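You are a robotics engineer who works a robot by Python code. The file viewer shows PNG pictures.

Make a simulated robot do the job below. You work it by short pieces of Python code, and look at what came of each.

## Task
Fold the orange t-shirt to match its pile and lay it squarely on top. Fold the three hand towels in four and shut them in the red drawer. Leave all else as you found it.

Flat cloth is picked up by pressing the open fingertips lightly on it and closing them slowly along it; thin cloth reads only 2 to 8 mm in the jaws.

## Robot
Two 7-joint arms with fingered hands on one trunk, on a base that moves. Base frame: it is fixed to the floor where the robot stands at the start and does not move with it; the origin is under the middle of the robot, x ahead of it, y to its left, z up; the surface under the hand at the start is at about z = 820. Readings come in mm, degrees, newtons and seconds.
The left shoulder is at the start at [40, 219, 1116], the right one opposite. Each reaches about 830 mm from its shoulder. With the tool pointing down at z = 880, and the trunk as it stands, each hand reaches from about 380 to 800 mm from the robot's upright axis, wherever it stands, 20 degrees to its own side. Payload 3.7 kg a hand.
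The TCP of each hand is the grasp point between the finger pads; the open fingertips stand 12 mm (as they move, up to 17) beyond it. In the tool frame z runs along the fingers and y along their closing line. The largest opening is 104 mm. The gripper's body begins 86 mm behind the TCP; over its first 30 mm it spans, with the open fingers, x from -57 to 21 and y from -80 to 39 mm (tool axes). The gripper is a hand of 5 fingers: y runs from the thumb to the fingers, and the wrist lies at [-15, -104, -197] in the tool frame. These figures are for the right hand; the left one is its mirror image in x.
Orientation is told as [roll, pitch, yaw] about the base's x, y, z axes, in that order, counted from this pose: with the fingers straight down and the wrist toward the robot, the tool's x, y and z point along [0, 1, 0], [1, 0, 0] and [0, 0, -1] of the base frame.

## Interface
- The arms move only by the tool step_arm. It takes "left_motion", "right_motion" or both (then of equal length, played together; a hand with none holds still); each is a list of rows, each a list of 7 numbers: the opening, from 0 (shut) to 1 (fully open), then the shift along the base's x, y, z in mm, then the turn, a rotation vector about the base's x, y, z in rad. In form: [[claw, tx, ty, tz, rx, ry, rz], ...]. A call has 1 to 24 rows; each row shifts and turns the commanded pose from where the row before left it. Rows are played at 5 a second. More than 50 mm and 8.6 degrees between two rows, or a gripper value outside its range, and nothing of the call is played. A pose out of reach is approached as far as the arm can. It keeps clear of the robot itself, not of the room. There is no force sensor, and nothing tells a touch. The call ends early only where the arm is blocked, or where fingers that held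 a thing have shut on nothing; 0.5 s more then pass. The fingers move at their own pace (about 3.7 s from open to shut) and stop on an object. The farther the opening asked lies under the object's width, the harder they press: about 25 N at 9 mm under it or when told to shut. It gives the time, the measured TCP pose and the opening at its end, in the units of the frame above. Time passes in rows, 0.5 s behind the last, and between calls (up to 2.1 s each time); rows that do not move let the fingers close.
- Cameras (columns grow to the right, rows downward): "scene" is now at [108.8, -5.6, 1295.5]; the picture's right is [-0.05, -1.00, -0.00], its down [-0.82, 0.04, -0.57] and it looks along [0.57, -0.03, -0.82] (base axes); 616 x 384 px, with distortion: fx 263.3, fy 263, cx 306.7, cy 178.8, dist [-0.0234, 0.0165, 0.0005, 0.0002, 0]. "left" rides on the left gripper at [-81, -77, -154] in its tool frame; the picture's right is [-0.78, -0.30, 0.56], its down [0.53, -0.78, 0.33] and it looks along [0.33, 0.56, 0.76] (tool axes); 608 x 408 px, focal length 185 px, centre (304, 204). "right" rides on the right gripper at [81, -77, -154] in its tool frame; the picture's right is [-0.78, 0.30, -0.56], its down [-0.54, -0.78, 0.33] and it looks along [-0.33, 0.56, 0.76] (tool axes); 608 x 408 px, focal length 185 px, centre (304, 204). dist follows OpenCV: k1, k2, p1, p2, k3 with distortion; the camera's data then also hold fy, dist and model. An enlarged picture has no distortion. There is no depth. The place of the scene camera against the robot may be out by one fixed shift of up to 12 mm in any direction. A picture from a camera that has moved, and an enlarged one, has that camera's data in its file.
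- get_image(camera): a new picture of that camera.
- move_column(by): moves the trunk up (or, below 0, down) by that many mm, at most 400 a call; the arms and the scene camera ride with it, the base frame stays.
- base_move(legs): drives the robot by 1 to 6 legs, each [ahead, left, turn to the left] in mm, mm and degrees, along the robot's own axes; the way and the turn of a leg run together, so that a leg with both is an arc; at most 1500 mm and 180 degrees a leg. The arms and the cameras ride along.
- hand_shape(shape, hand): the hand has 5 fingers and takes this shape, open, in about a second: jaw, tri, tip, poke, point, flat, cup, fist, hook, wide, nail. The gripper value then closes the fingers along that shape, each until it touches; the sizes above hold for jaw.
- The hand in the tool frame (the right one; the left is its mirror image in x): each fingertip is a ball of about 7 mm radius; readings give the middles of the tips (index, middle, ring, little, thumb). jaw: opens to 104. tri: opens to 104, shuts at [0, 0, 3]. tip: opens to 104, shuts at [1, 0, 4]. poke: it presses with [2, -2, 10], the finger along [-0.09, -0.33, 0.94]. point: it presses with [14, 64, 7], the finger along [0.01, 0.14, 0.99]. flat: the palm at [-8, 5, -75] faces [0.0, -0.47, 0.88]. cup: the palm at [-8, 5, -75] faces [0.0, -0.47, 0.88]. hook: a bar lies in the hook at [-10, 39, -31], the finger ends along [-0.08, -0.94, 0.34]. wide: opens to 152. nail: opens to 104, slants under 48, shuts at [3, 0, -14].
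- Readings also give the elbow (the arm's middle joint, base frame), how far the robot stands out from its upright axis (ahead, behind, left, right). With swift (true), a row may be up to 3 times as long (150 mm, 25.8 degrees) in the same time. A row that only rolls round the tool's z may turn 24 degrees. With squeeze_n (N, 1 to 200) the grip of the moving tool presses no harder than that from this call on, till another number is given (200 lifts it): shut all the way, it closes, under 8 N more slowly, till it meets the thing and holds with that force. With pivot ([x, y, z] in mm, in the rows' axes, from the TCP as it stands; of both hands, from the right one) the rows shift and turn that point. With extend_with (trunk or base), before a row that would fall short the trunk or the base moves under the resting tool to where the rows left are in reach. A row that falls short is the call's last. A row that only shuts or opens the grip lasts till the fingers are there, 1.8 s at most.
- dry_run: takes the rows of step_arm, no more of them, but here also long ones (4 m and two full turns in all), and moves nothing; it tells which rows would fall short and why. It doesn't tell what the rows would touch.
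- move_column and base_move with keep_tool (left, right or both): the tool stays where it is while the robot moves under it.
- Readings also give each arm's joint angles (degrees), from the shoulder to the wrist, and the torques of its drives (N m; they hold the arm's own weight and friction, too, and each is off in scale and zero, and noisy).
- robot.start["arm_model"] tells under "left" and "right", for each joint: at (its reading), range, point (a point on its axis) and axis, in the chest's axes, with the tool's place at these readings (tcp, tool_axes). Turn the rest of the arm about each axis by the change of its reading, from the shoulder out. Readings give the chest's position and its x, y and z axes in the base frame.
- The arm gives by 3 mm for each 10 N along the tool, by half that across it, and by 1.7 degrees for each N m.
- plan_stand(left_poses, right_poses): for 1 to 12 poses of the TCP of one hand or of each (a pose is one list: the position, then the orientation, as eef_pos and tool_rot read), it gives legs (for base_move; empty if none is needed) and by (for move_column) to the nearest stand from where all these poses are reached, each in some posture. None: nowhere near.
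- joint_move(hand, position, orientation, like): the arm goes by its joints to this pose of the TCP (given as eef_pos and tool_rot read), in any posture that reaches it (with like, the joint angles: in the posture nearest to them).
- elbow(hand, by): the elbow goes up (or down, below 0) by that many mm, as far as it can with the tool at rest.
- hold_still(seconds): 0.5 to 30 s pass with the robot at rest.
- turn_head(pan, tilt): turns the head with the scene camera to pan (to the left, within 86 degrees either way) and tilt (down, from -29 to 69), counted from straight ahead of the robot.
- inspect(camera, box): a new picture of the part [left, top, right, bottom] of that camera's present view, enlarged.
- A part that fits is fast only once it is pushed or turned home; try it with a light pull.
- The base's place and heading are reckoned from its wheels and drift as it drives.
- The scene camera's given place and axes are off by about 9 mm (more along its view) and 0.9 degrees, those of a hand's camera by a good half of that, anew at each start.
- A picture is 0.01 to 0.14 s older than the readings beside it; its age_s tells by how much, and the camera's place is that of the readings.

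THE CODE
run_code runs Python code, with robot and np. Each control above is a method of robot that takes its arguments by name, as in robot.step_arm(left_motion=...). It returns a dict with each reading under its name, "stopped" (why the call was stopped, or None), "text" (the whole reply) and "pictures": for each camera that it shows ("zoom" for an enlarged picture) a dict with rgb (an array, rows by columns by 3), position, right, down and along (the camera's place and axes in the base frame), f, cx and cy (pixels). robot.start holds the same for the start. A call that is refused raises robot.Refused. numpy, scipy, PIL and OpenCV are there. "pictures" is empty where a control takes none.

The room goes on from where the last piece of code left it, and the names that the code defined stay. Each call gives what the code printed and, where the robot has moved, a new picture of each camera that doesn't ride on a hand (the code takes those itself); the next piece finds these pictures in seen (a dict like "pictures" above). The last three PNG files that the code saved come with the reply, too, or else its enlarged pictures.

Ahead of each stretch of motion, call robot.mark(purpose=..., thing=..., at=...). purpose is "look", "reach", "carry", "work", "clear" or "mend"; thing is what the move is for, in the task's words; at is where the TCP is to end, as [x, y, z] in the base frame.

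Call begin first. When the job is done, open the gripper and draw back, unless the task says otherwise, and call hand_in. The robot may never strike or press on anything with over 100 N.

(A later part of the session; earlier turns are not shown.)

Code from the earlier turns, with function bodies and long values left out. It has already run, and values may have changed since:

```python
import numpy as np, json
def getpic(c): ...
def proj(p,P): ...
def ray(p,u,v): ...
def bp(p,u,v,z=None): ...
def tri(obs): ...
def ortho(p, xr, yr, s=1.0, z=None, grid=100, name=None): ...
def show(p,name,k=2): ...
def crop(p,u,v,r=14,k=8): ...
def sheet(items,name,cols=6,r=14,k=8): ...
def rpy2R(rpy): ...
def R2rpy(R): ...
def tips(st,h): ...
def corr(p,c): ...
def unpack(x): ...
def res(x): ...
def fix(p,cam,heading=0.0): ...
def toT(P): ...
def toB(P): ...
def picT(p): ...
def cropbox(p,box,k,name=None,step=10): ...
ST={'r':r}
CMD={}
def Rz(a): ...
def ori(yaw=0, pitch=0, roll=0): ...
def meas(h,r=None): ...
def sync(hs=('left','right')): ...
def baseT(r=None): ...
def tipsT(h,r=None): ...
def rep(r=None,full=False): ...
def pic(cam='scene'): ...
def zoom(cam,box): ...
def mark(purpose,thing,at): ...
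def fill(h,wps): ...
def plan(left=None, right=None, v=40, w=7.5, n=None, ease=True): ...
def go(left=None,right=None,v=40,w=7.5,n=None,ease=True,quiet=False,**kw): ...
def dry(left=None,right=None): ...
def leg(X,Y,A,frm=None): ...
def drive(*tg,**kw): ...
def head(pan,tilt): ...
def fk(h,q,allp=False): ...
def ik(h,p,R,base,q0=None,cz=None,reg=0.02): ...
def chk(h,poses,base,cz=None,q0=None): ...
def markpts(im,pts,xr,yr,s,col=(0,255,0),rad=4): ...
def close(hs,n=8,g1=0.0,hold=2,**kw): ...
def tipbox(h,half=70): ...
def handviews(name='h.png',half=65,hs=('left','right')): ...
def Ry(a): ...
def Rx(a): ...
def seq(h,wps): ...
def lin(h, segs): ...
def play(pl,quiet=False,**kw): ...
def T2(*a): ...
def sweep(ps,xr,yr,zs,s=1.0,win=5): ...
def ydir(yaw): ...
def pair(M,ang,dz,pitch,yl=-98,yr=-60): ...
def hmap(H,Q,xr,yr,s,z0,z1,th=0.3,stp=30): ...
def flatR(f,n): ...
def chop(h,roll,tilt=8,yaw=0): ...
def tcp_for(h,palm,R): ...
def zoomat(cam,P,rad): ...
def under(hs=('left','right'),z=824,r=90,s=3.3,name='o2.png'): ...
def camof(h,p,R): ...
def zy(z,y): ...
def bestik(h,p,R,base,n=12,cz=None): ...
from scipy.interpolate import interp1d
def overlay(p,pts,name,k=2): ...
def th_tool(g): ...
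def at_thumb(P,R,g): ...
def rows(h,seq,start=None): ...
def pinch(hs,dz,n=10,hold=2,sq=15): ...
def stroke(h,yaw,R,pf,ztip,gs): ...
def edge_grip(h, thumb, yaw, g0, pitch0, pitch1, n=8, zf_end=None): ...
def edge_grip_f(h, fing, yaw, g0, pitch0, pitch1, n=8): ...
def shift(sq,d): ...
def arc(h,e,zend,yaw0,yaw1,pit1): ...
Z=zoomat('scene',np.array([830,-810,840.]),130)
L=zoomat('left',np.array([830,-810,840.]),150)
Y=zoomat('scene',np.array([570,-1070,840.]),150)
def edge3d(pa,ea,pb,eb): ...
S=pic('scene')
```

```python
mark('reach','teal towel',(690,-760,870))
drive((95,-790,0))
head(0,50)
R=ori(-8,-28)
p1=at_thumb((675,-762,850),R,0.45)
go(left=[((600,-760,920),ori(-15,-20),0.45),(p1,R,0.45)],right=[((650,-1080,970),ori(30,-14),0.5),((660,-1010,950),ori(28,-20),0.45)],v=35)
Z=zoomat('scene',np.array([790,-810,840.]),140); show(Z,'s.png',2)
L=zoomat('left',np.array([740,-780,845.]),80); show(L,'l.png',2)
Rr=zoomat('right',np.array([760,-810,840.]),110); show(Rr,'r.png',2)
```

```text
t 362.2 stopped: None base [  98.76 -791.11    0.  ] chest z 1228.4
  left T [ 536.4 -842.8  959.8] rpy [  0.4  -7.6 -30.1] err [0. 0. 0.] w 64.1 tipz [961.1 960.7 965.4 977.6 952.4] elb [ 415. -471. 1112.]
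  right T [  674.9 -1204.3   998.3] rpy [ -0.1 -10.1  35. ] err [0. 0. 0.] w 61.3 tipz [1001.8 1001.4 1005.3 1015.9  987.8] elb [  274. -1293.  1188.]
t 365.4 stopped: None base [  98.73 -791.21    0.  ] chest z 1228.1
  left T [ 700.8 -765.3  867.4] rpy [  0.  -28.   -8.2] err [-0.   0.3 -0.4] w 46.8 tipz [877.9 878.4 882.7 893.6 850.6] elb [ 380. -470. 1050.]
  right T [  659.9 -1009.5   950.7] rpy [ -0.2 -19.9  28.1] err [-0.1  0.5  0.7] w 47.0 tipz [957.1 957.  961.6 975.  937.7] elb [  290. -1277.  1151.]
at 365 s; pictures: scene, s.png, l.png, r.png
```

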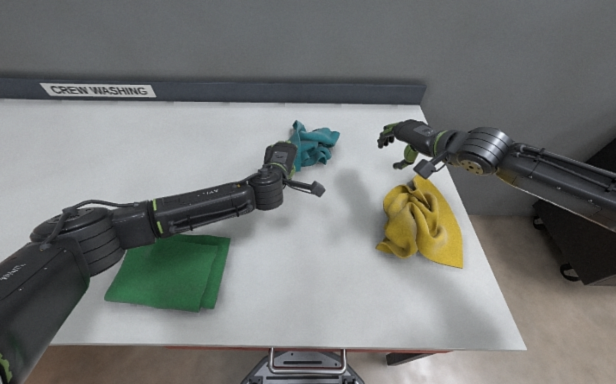

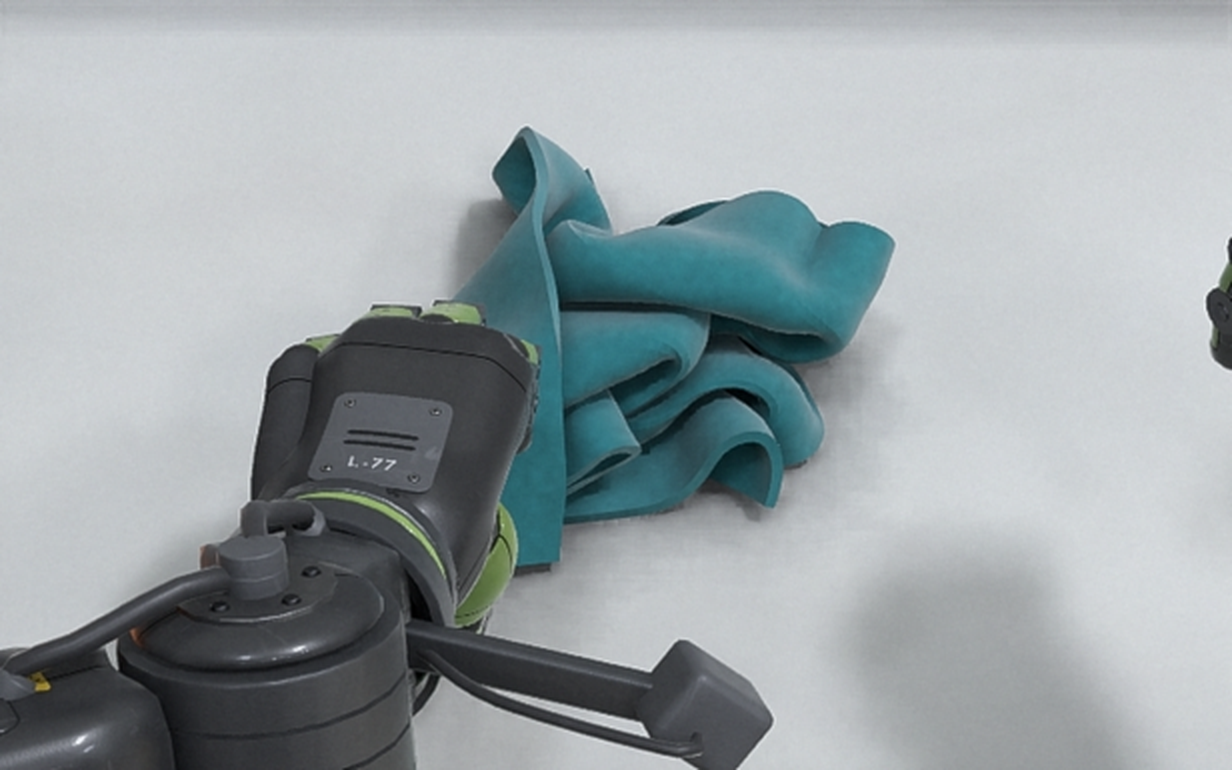

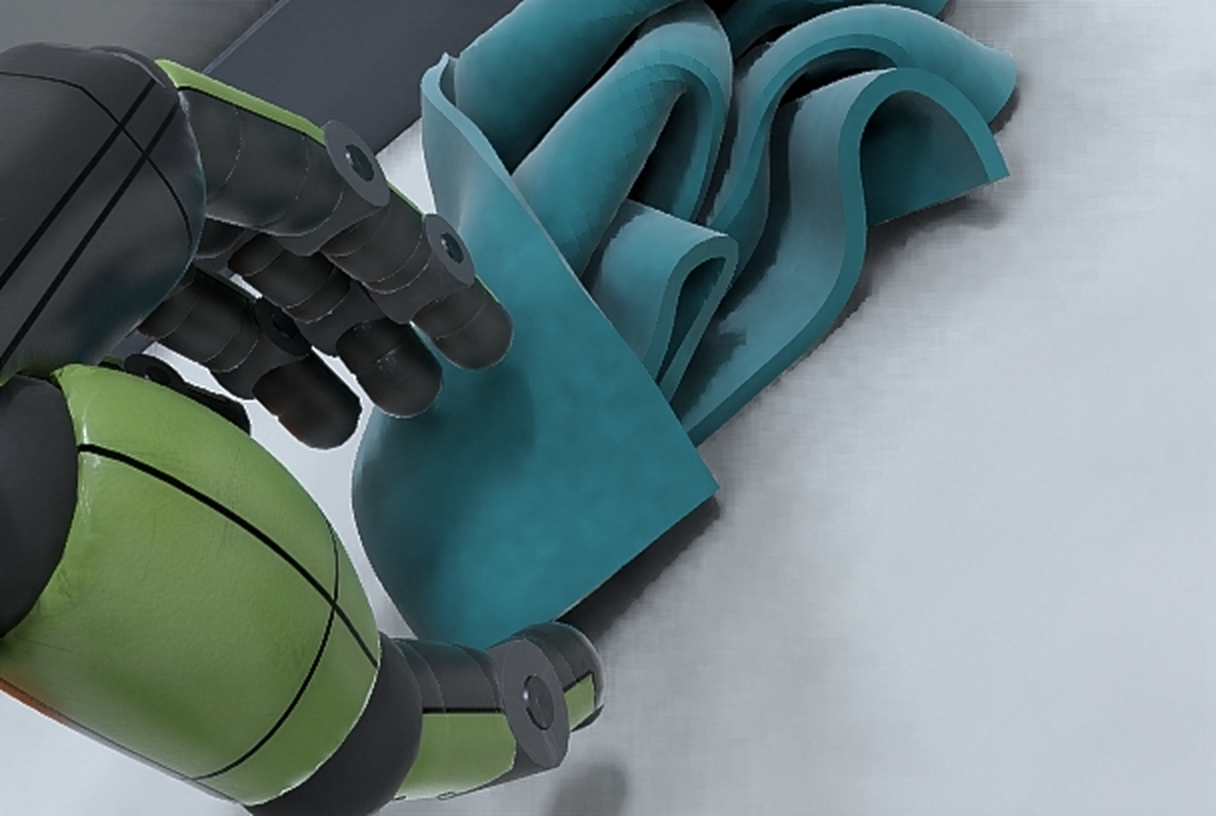

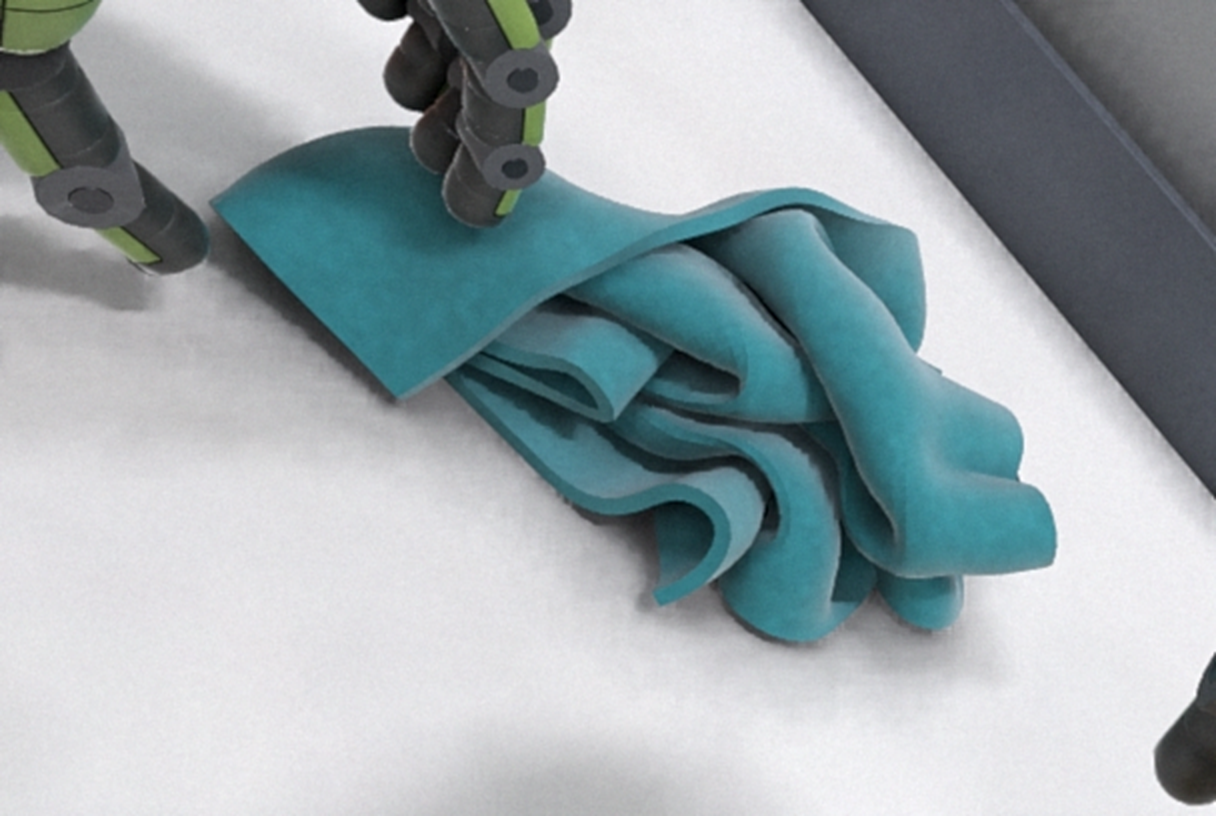

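```python
print('P',T2((Z,558,562),(L,719,488),(Rr,397,400)))
print('Q',T2((Z,772,508),(L,1010,176),(Rr,660,605)))
print('arch',T2((L,915,72),(Rr,700,492)))
print('Q foot',T2((L,835,315),(Rr,590,505)))
print('loop',T2((L,730,240),(Rr,615,418)))
R=ori(-2,-36)
p1=at_thumb((697,-764,831),R,0.45)
mark('reach','teal towel',p1)
go(left=[(at_thumb((683,-763,834),ori(-4,-34),0.45),ori(-4,-34),0.45),(p1,R,0.45)],v=12)
print(tipsT('left').round(0))
L=zoomat('left',np.array([730,-775,845.]),70); show(L,'l.png',2)
Rr=zoomat('right',np.array([735,-780,845.]),70); show(Rr,'r.png',2)
```

```text
P (array([ 717., -789.,  829.]), array([1.9, 2.8, 1.4]))
Q (array([ 739., -865.,  833.]), array([1.7, 1.9, 1.3]))
arch (array([ 735., -860.,  868.]), array([1.5, 1.5]))
Q foot (array([ 751., -825.,  823.]), array([1.1, 1.1]))
loop (array([ 750., -819.,  851.]), array([2., 2.]))
t 366.5 stopped: None base [  98.73 -791.21    0.  ] chest z 1228.1
  left T [ 720.4 -764.2  852.3] rpy [  0.2 -36.   -2.2] err [0.  0.6 0. ] w 46.7 tipz [866.6 867.3 871.5 881.8 832. ] elb [ 370. -498. 1025.]
  right T [  660.4 -1009.7   950.1] rpy [ -0.2 -19.9  28.1] err [0.4 0.3 0.1] w 47.0 tipz [956.5 956.4 961.  974.4 937.1] elb [  290. -1277.  1151.]
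[[ 747. -771.  867.]
 [ 749. -754.  867.]
 [ 747. -739.  871.]
 [ 742. -724.  882.]
 [ 697. -764.  832.]]
at 367 s; pictures: scene, l.png, r.png
```

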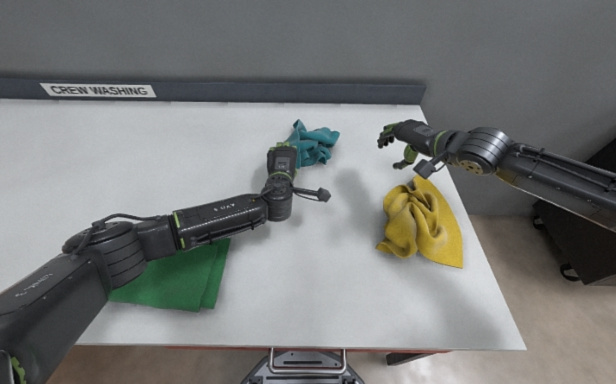

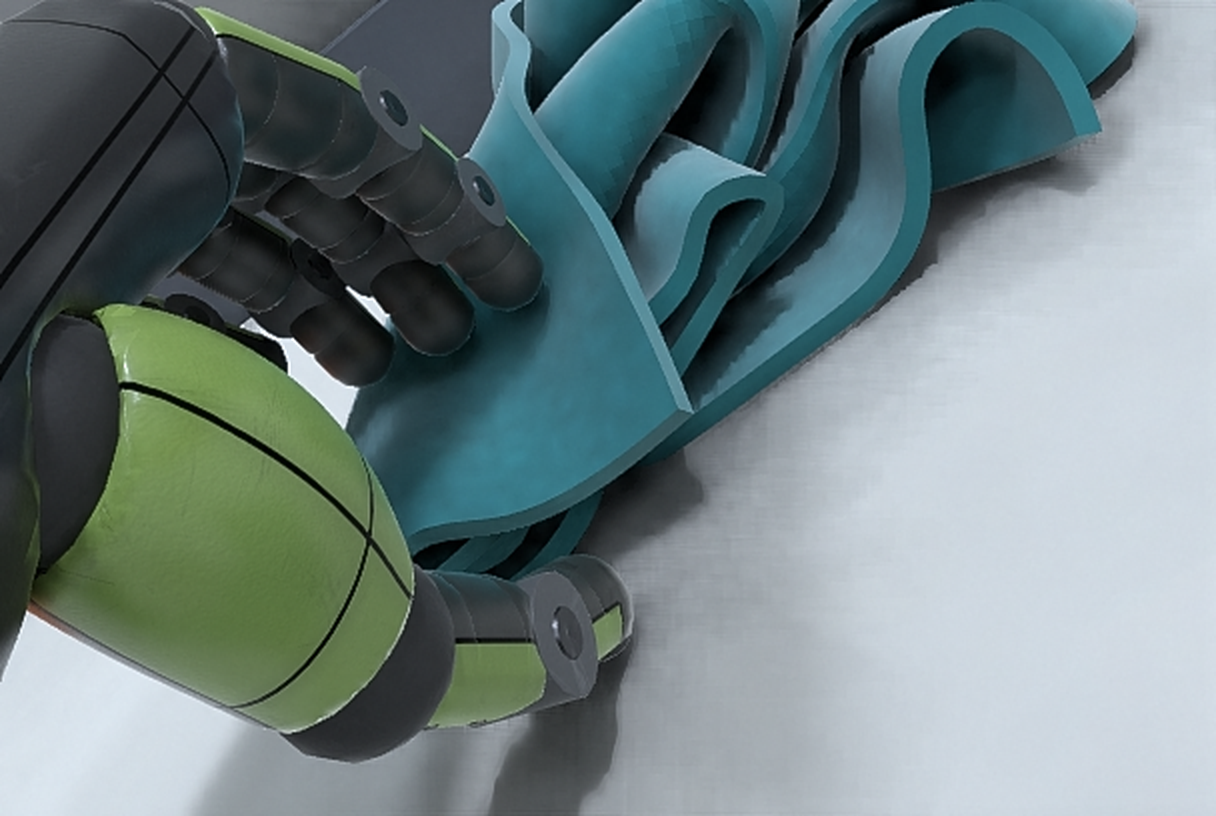

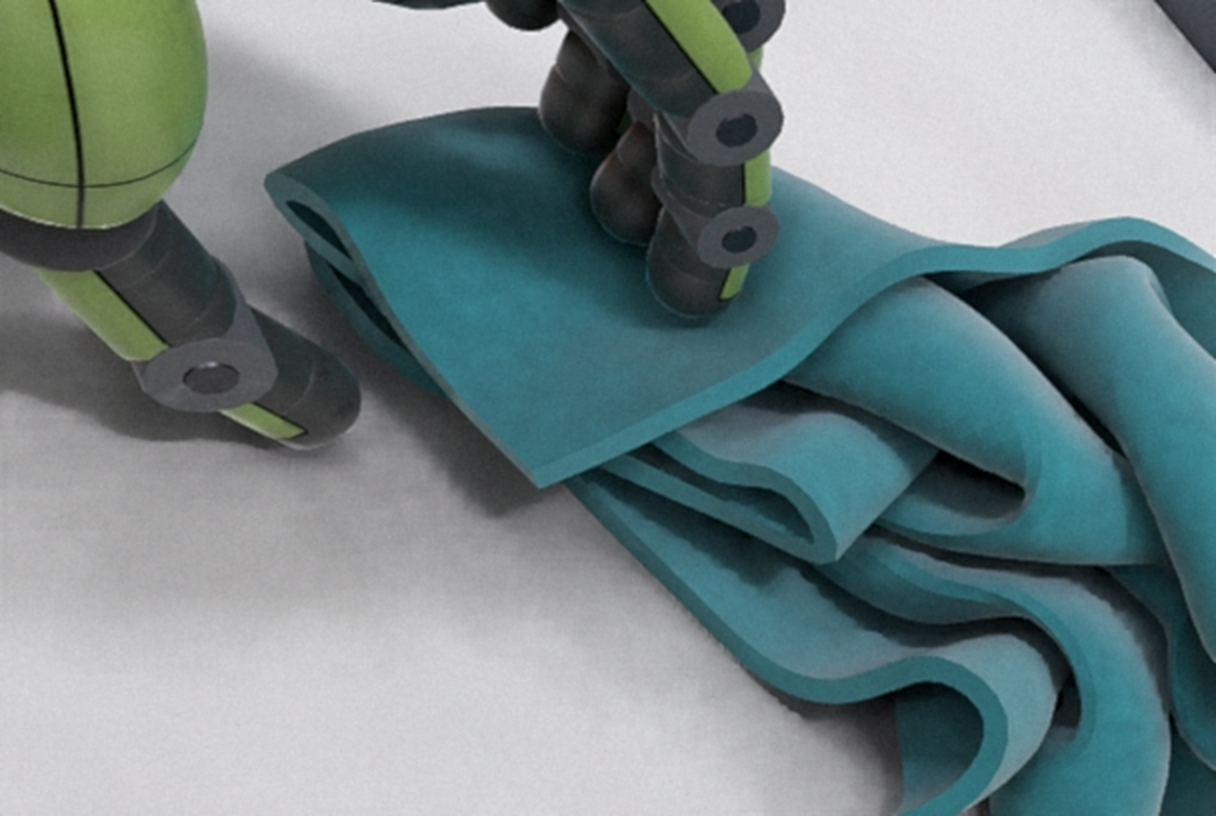

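```python
R=CMD['left'][1]
play({'left':lin('left',[((727,-768,853),R,0.25,3),((726,-769,855),R,0.0,4),(None,None,None,2)])},squeeze_n=15)
Rr=zoomat('right',np.array([735,-780,845.]),70); show(Rr,'r.png',2)
L=zoomat('left',np.array([730,-775,845.]),70); show(L,'l.png',2)
```

```text
t 369.2 stopped: None base [  98.73 -791.21    0.  ] chest z 1228.1
  left T [ 726.2 -768.   855.1] rpy [  0.2 -36.1  -2.2] err [0.2 1.  0.1] w 11.3 tipz [858.4 860.7 859.9 872.1 854.3] elb [ 372. -503. 1027.]
  right T [  660.2 -1009.4   950.2] rpy [ -0.2 -19.9  28.1] err [0.2 0.6 0.2] w 47.0 tipz [956.6 956.5 961.1 974.5 937.2] elb [  290. -1277.  1151.]
at 369 s; pictures: scene, r.png, l.png
```

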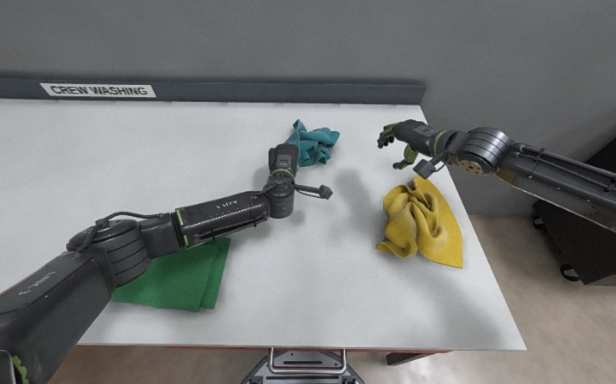

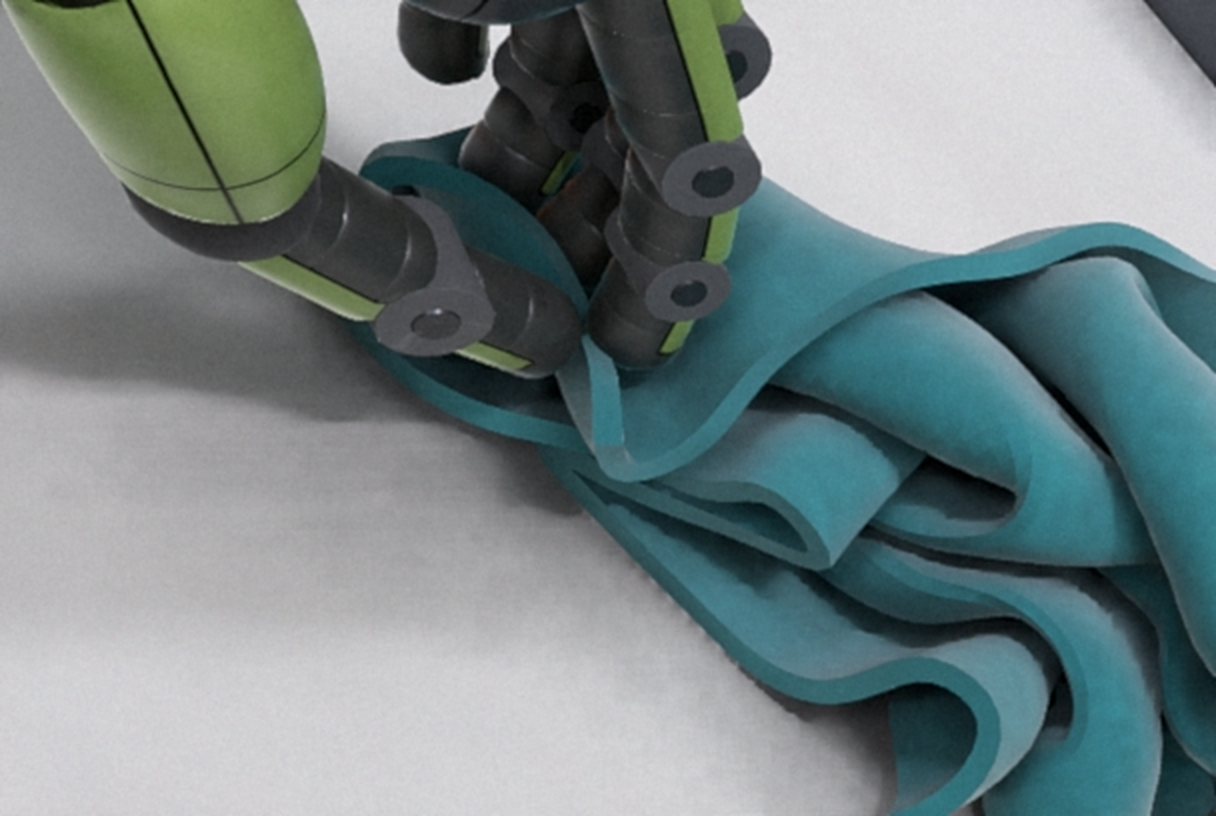

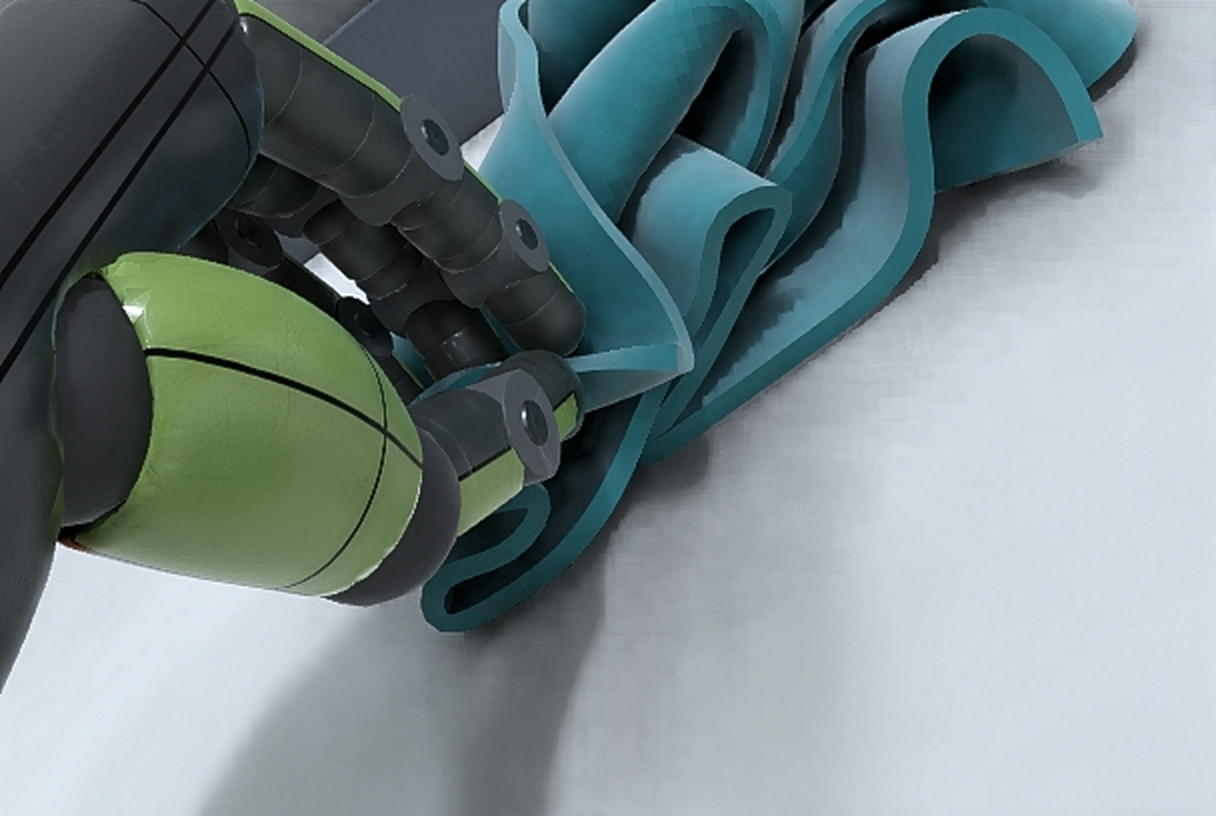

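```python
R=ori(-2,-32)
def at_fing(F,R,g): return np.array(F,float)-R@np.array([0,8+52*g,4.])
F=(753,-768,863)
sq=lin('left',[(at_fing((748,-768,872),R,0.25),R,0.25,3),(at_fing(F,R,0.3),R,0.3,1),(at_fing(F,R,0.06),R,0.0,4),(None,None,None,2)])
play({'left':sq},squeeze_n=15)
print(tipsT('left').round(0))
Rr=zoomat('right',np.array([735,-780,845.]),70); show(Rr,'r.png',2)
L=zoomat('left',np.array([740,-775,845.]),70); show(L,'l.png',2)
```

```text
t 371.9 stopped: None base [  98.73 -791.21    0.  ] chest z 1228.6
  left T [ 741.2 -767.5  860.8] rpy [  0.2 -31.9  -2.3] err [-0.3  0.1  0.3] w 9.6 tipz [863.6 865.2 865.3 876.6 859.1] elb [ 385. -508. 1041.]
  right T [  660.2 -1009.4   950.2] rpy [ -0.2 -19.9  28.1] err [0.2 0.6 0.2] w 47.0 tipz [956.6 956.5 961.1 974.5 937.2] elb [  290. -1277.  1151.]
[[ 751. -774.  864.]
 [ 751. -757.  865.]
 [ 749. -742.  865.]
 [ 745. -725.  877.]
 [ 738. -768.  859.]]
at 372 s; pictures: scene, r.png, l.png
```

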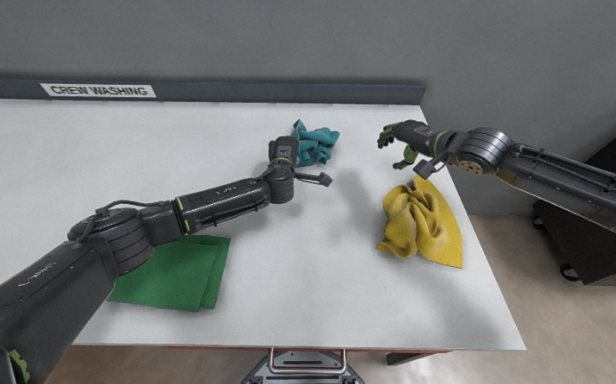

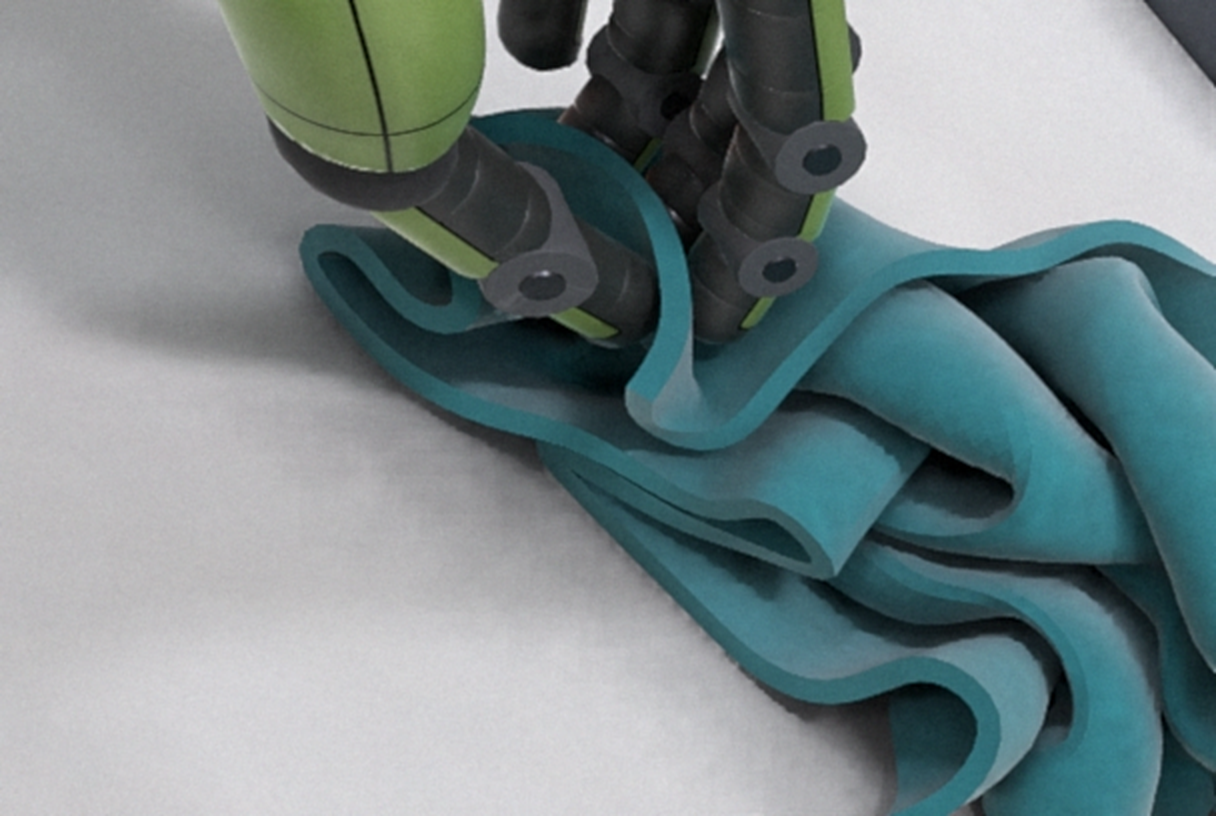

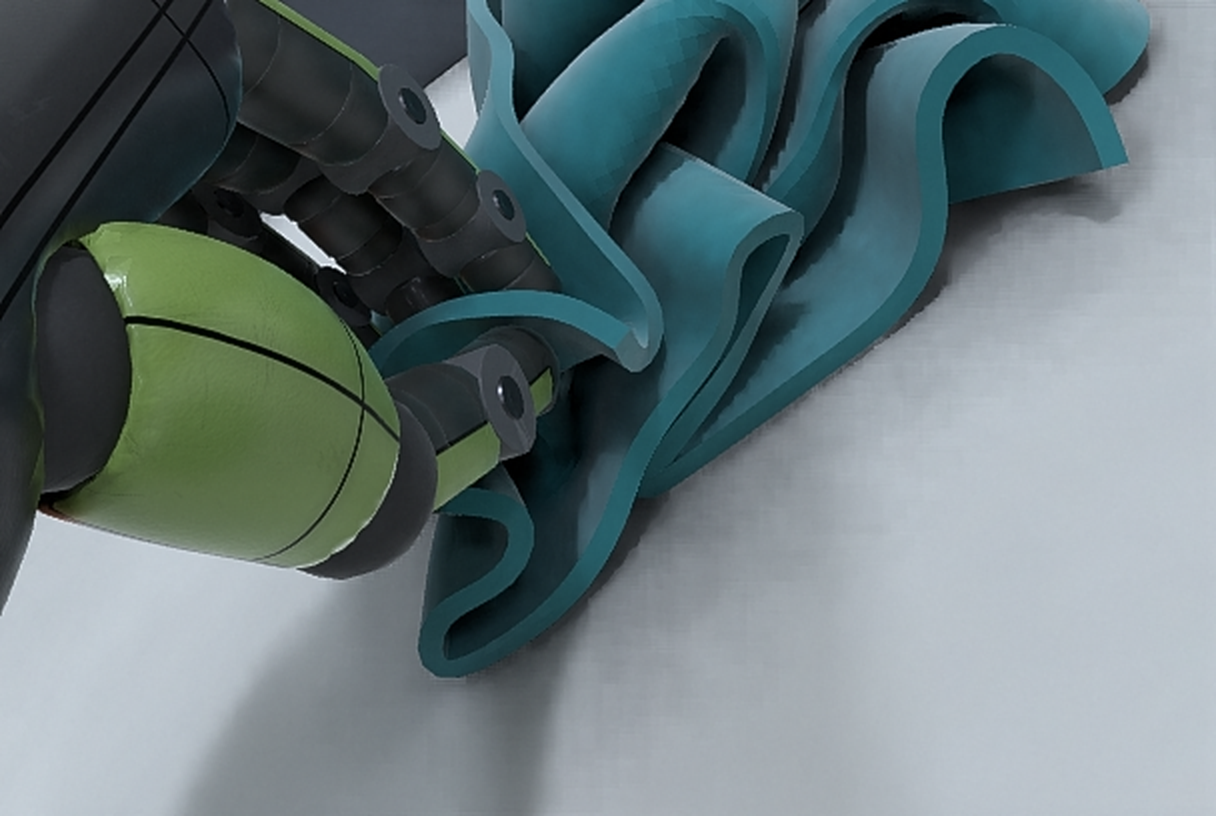

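```python
Rq=ori(38,-30); g=0.35
tq=np.array([705,-885,852.])
Lw=[((742,-745,895),ori(2,-28),0),((740,-655,930),ori(10,-22),0)]
Rw=[((680,-950,925),ori(32,-25),0.4),(at_thumb(tq,Rq,g),Rq,g)]
r=dry(left=Lw,right=Rw)
if r['text'].startswith('every row'):
    mark('reach','teal towel',Rw[-1][0])
    go(left=Lw,right=Rw,v=22)
    print(tipsT('right').round(0))
    Rr=zoomat('right',np.array([750,-845,845.]),70); show(Rr,'r.png',2)
    L=zoomat('left',np.array([745,-850,845.]),80); show(L,'l.png',2)
    Z=zoomat('scene',np.array([770,-800,850.]),140); show(Z,'s.png',2)
```

```text
every row is in reach
left fingertips at the last pose, as now bent (base frame): [[910.0, -413.0, 931.0], [902.0, -398.0, 932.0], [892.0, -385.0, 933.0], [882.0, -372.0, 945.0], [896.0, -415.0, 929.0]]
right fingertips at the last pose, as now bent (base frame): [[954.0, -599.0, 880.0], [968.0, -609.0, 880.0], [980.0, -619.0, 884.0], [990.0, -633.0, 896.0], [928.0, -647.0, 850.0]]
t 374.8 stopped: None base [  98.73 -791.21    0.  ] chest z 1227.6
  left T [ 740.2 -653.1  930. ] rpy [  0.1 -22.1  10. ] err [0.2 1.9 0. ] w 5.3 tipz [930.  929.8 932.1 943.9 928.1] elb [ 386. -436. 1085.]
  right T [ 721.4 -870.6  868.9] rpy [  0.1 -30.2  37.9] err [-0.1  1.6  0.8] w 37.4 tipz [878.2 877.  882.4 894.7 853.7] elb [  359. -1175.  1072.]
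[[ 736. -851.  878.]
 [ 747. -865.  877.]
 [ 756. -878.  882.]
 [ 762. -894.  895.]
 [ 705. -883.  854.]]
at 375 s; pictures: scene, r.png, l.png, s.png
```

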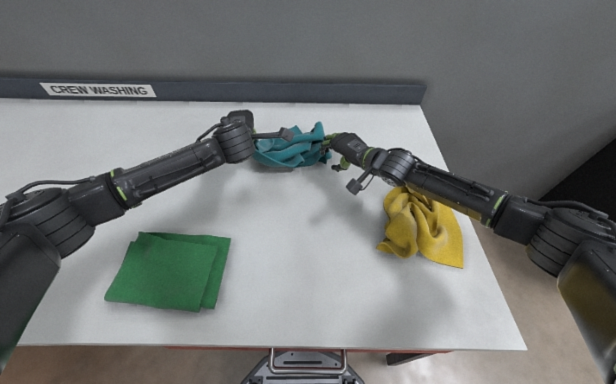

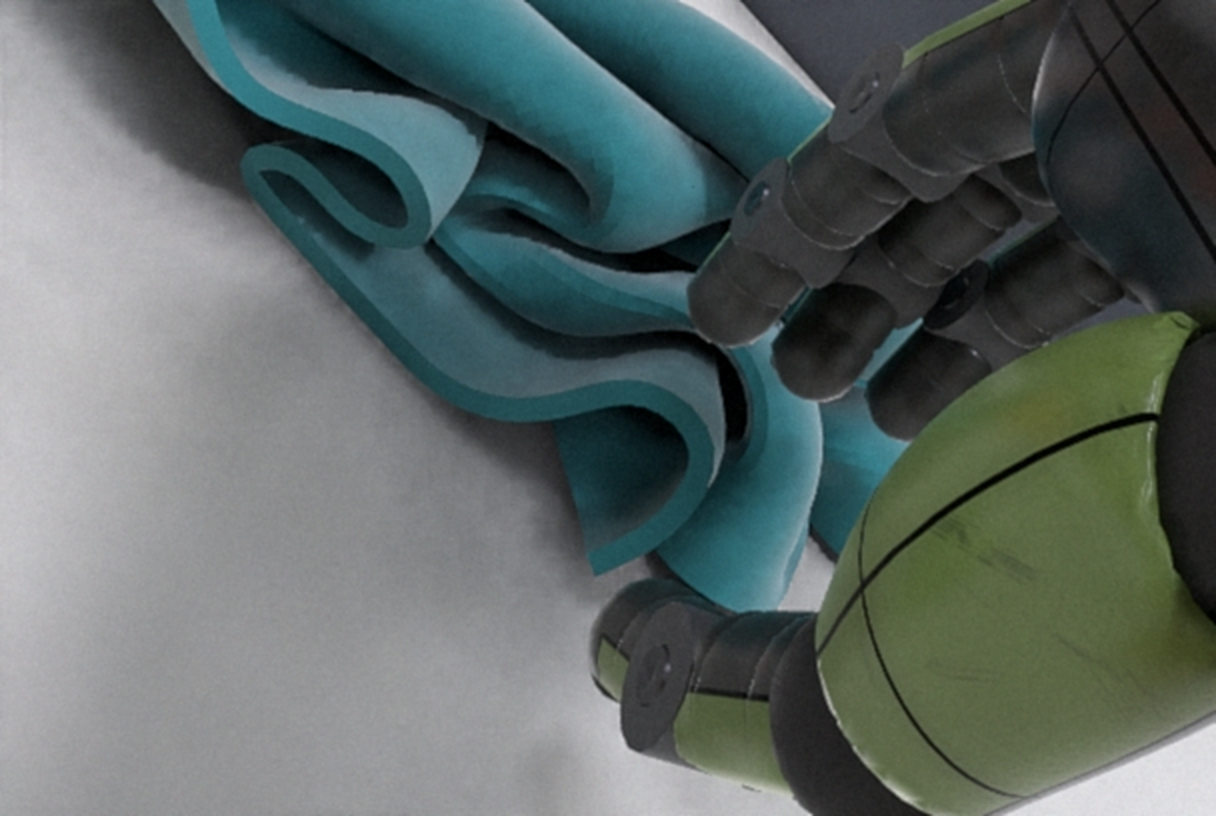

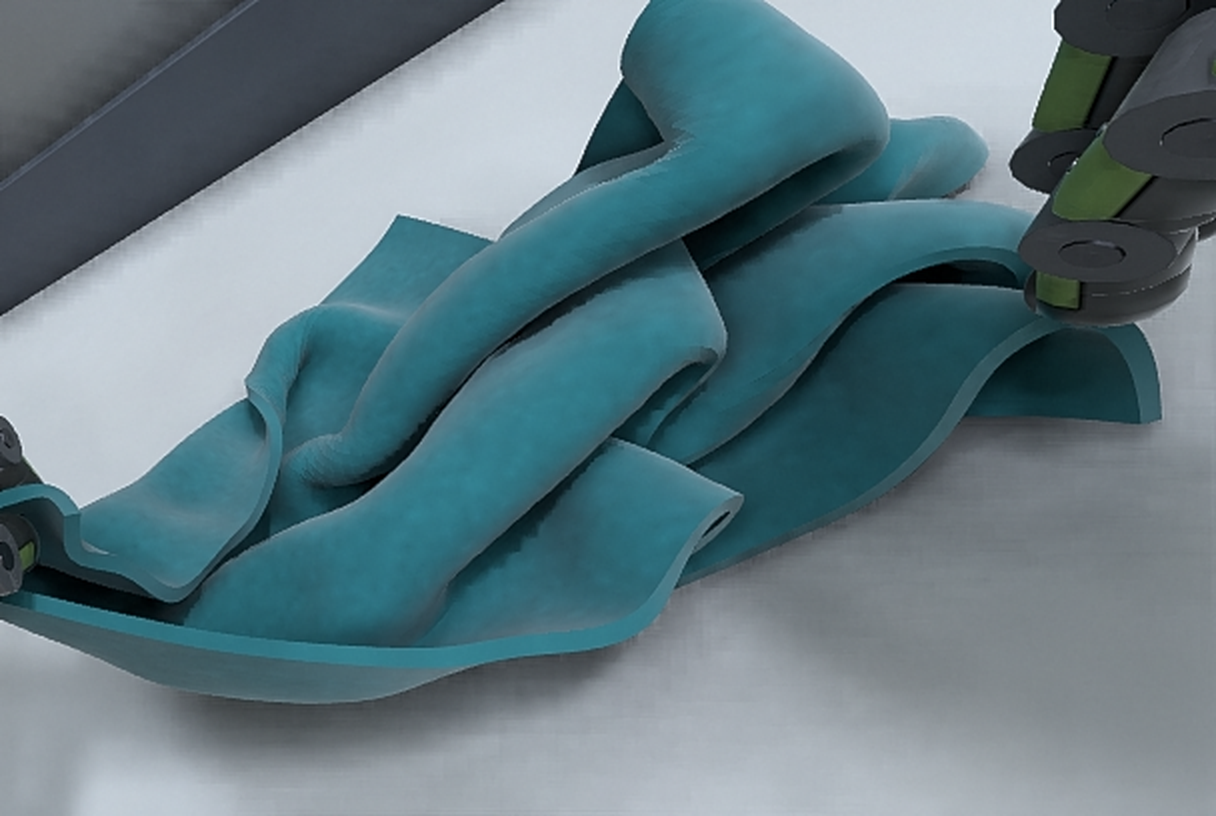

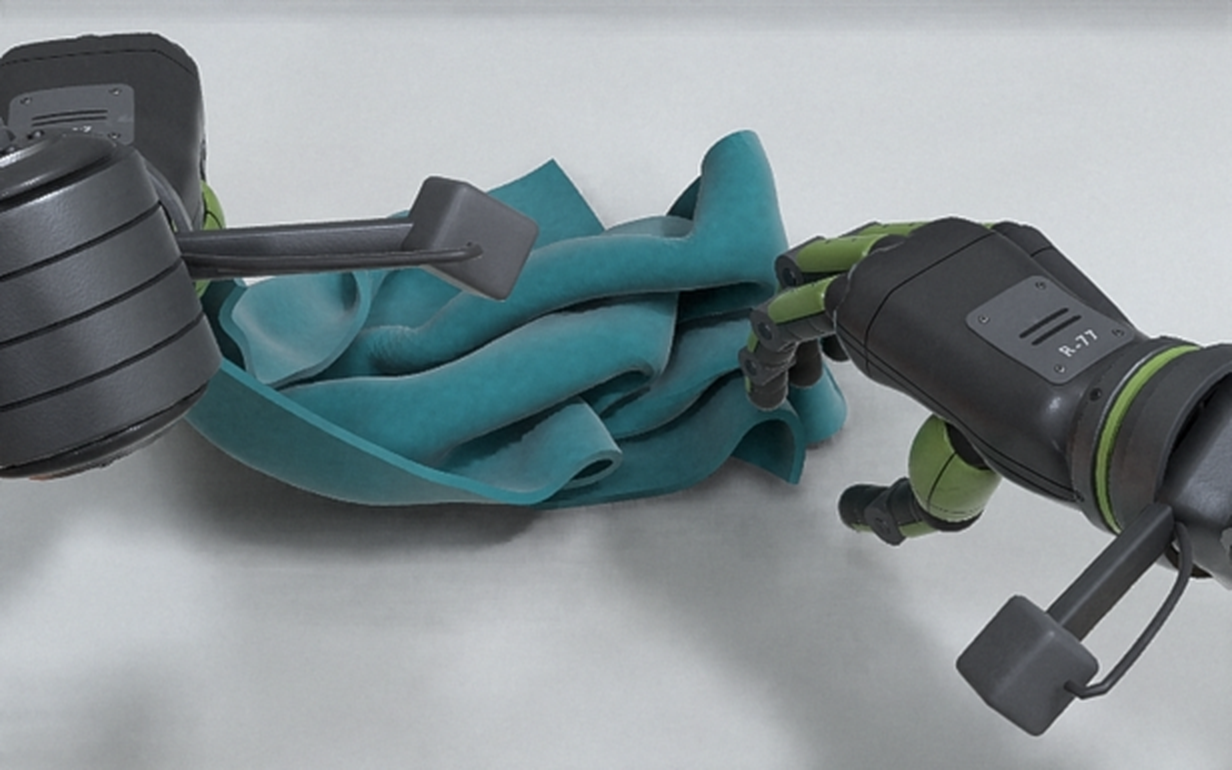

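```python
print('Q',T2((Z,798,485),(L,1161,420),(Rr,595,575)))
print('apex',T2((Z,772,416),(L,1065,325),(Rr,670,405)))
print('right leg mid',T2((Z,802,440),(L,1148,350),(Rr,690,500)))
print('left leg mid',T2((Z,735,448),(L,965,400),(Rr,570,405)))
print('left foot',T2((Z,700,480),(L,880,495),(Rr,490,410)))
print('inner edge pt', T2((Z,733,457),(L,968,417),(Rr,556,425)))
print('R',T2((Z,553,160),(L,400,215)))
print('ridge back',T2((L,890,288),(Rr,700,345)))
overlay(Rr,list(tipsT('right')),'r.png')
```

```text
Q (array([ 745., -865.,  827.]), array([0.7, 1.9, 1.4]))
apex (array([ 751., -854.,  857.]), array([0.8, 3.2, 3.1]))
right leg mid (array([ 750., -866.,  846.]), array([1. , 0.6, 0.5]))
left leg mid (array([ 751., -841.,  841.]), array([1.4, 3.7, 3.1]))
left foot (array([ 750., -828.,  823.]), array([1.6, 1.9, 1.2]))
inner edge pt (array([ 751., -841.,  836.]), array([0.9, 3.2, 2.5]))
R (array([ 903., -773.,  850.]), array([0.3, 0.3]))
ridge back (array([ 776., -843.,  856.]), array([2.6, 2.6]))
at 375 s; pictures: r.png
```

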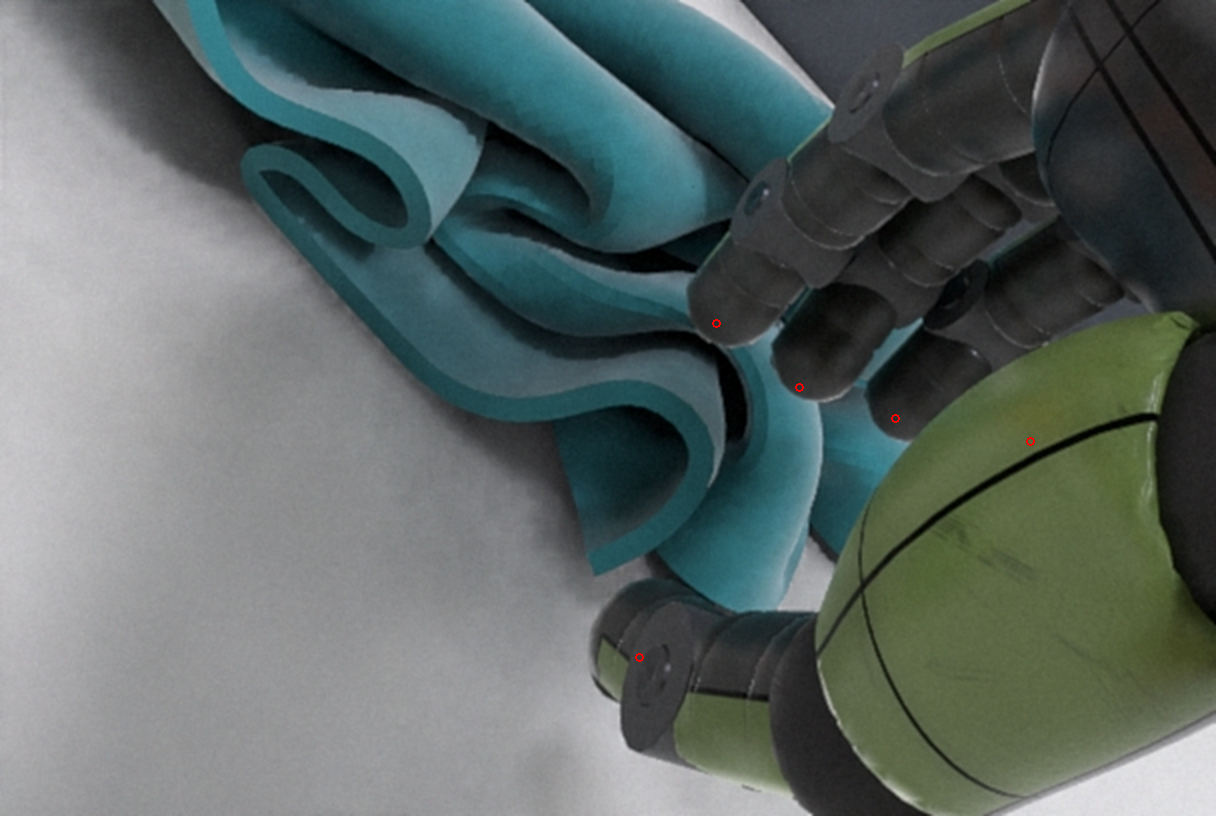

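```python
Rq=ori(25,-35); g=0.22
Rw=[(at_thumb((728,-865,843),Rq,g),Rq,g),(at_thumb((755,-853,841),Rq,g),Rq,g)]
mark('reach','teal towel',Rw[-1][0])
go(right=Rw,v=12)
print(tipsT('right').round(0))
Rr=zoomat('right',np.array([760,-845,845.]),55); show(Rr,'r.png',2)
L=zoomat('left',np.array([760,-850,845.]),60); show(L,'l.png',2)
```

```text
t 376.9 stopped: None base [  98.73 -791.21    0.  ] chest z 1227.6
  left T [ 740.2 -653.   930.1] rpy [  0.1 -22.1  10. ] err [0.2 2.  0.1] w 5.3 tipz [930.1 929.9 932.2 944.  928.2] elb [ 386. -436. 1085.]
  right T [ 767.1 -845.7  854.3] rpy [ -0.2 -34.8  25.1] err [-0.5  1.4 -0.7] w 25.4 tipz [860.3 862.1 864.6 876.  841.7] elb [  339. -1091.   997.]
[[ 780. -832.  860.]
 [ 788. -849.  862.]
 [ 792. -864.  865.]
 [ 793. -880.  876.]
 [ 753. -853.  842.]]
at 378 s; pictures: scene, r.png, l.png
```

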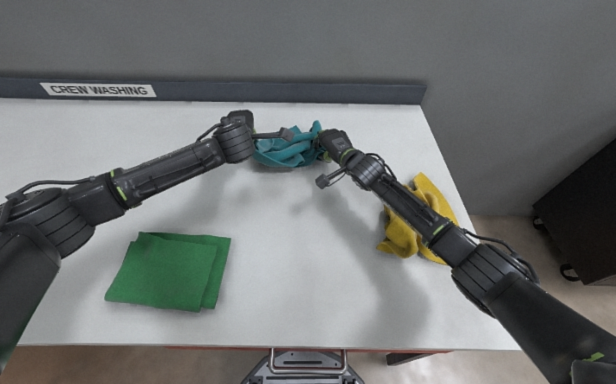

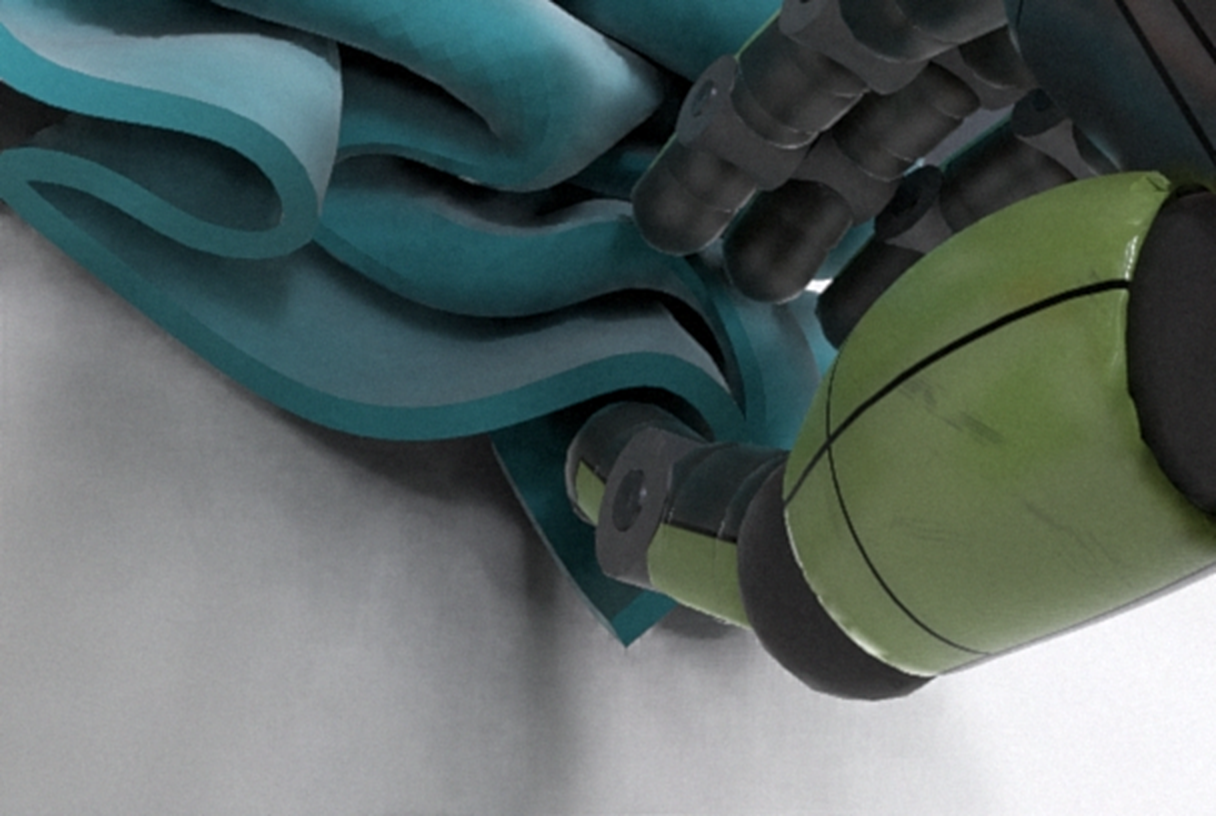

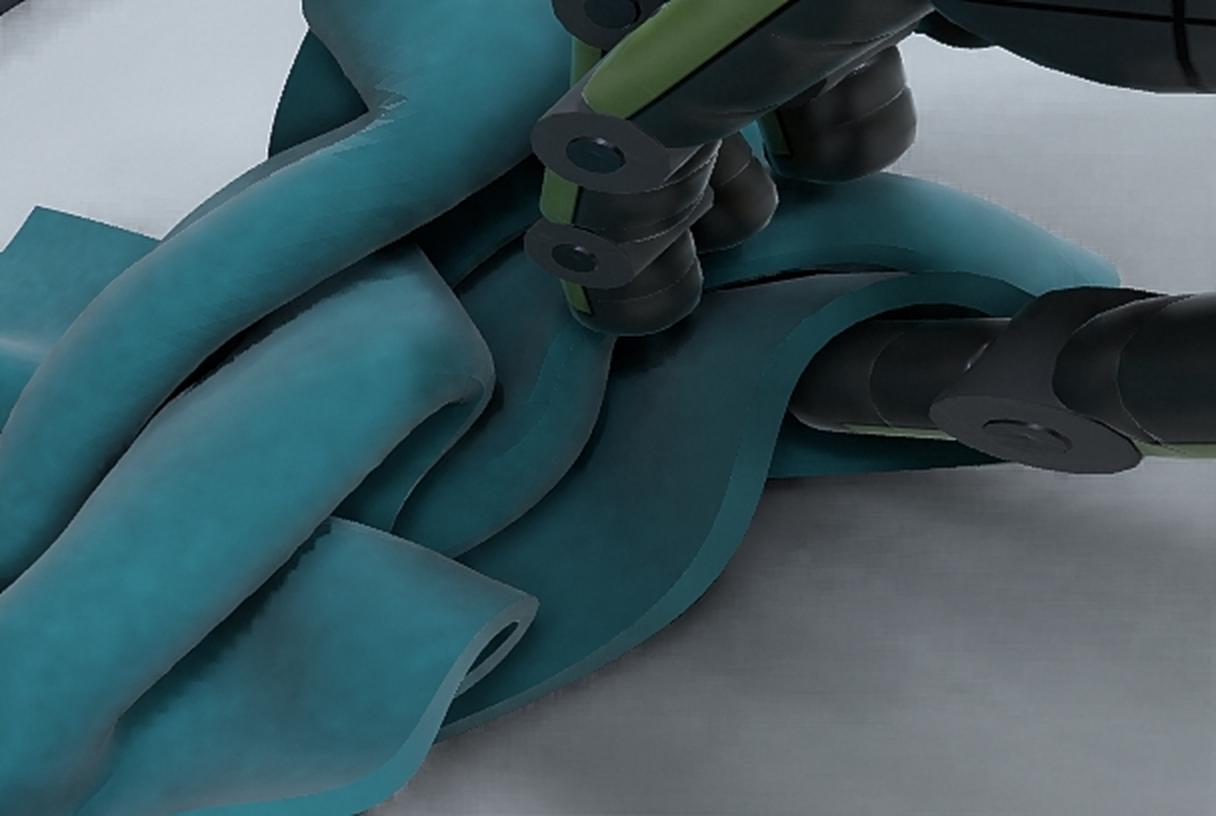

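```python
Rq=CMD['right'][1]
play({'right':lin('right',[((771,-844,860),Rq,0.12,2),((770,-845,862),Rq,0.0,3),(None,None,None,2)])},squeeze_n=15)
print(tipsT('right').round(0))
Rr=zoomat('right',np.array([765,-845,850.]),55); show(Rr,'r.png',2)
L=zoomat('left',np.array([765,-850,850.]),60); show(L,'l.png',2)
```

```text
t 380.0 stopped: None base [  98.73 -791.21    0.  ] chest z 1227.6
  left T [ 740.3 -652.8  930. ] rpy [  0.1 -22.1  10. ] err [0.3 2.2 0. ] w 5.3 tipz [930.  929.8 932.1 943.9 928.1] elb [ 386. -436. 1085.]
  right T [ 769.5 -843.6  861.7] rpy [ -0.3 -34.8  25.1] err [-0.5  1.4 -0.3] w 4.4 tipz [863.6 864.6 864.8 876.4 858.8] elb [  342. -1090.   999.]
[[ 776. -834.  864.]
 [ 783. -850.  865.]
 [ 785. -866.  865.]
 [ 786. -884.  876.]
 [ 767. -845.  859.]]
at 380 s; pictures: scene, r.png, l.png
```

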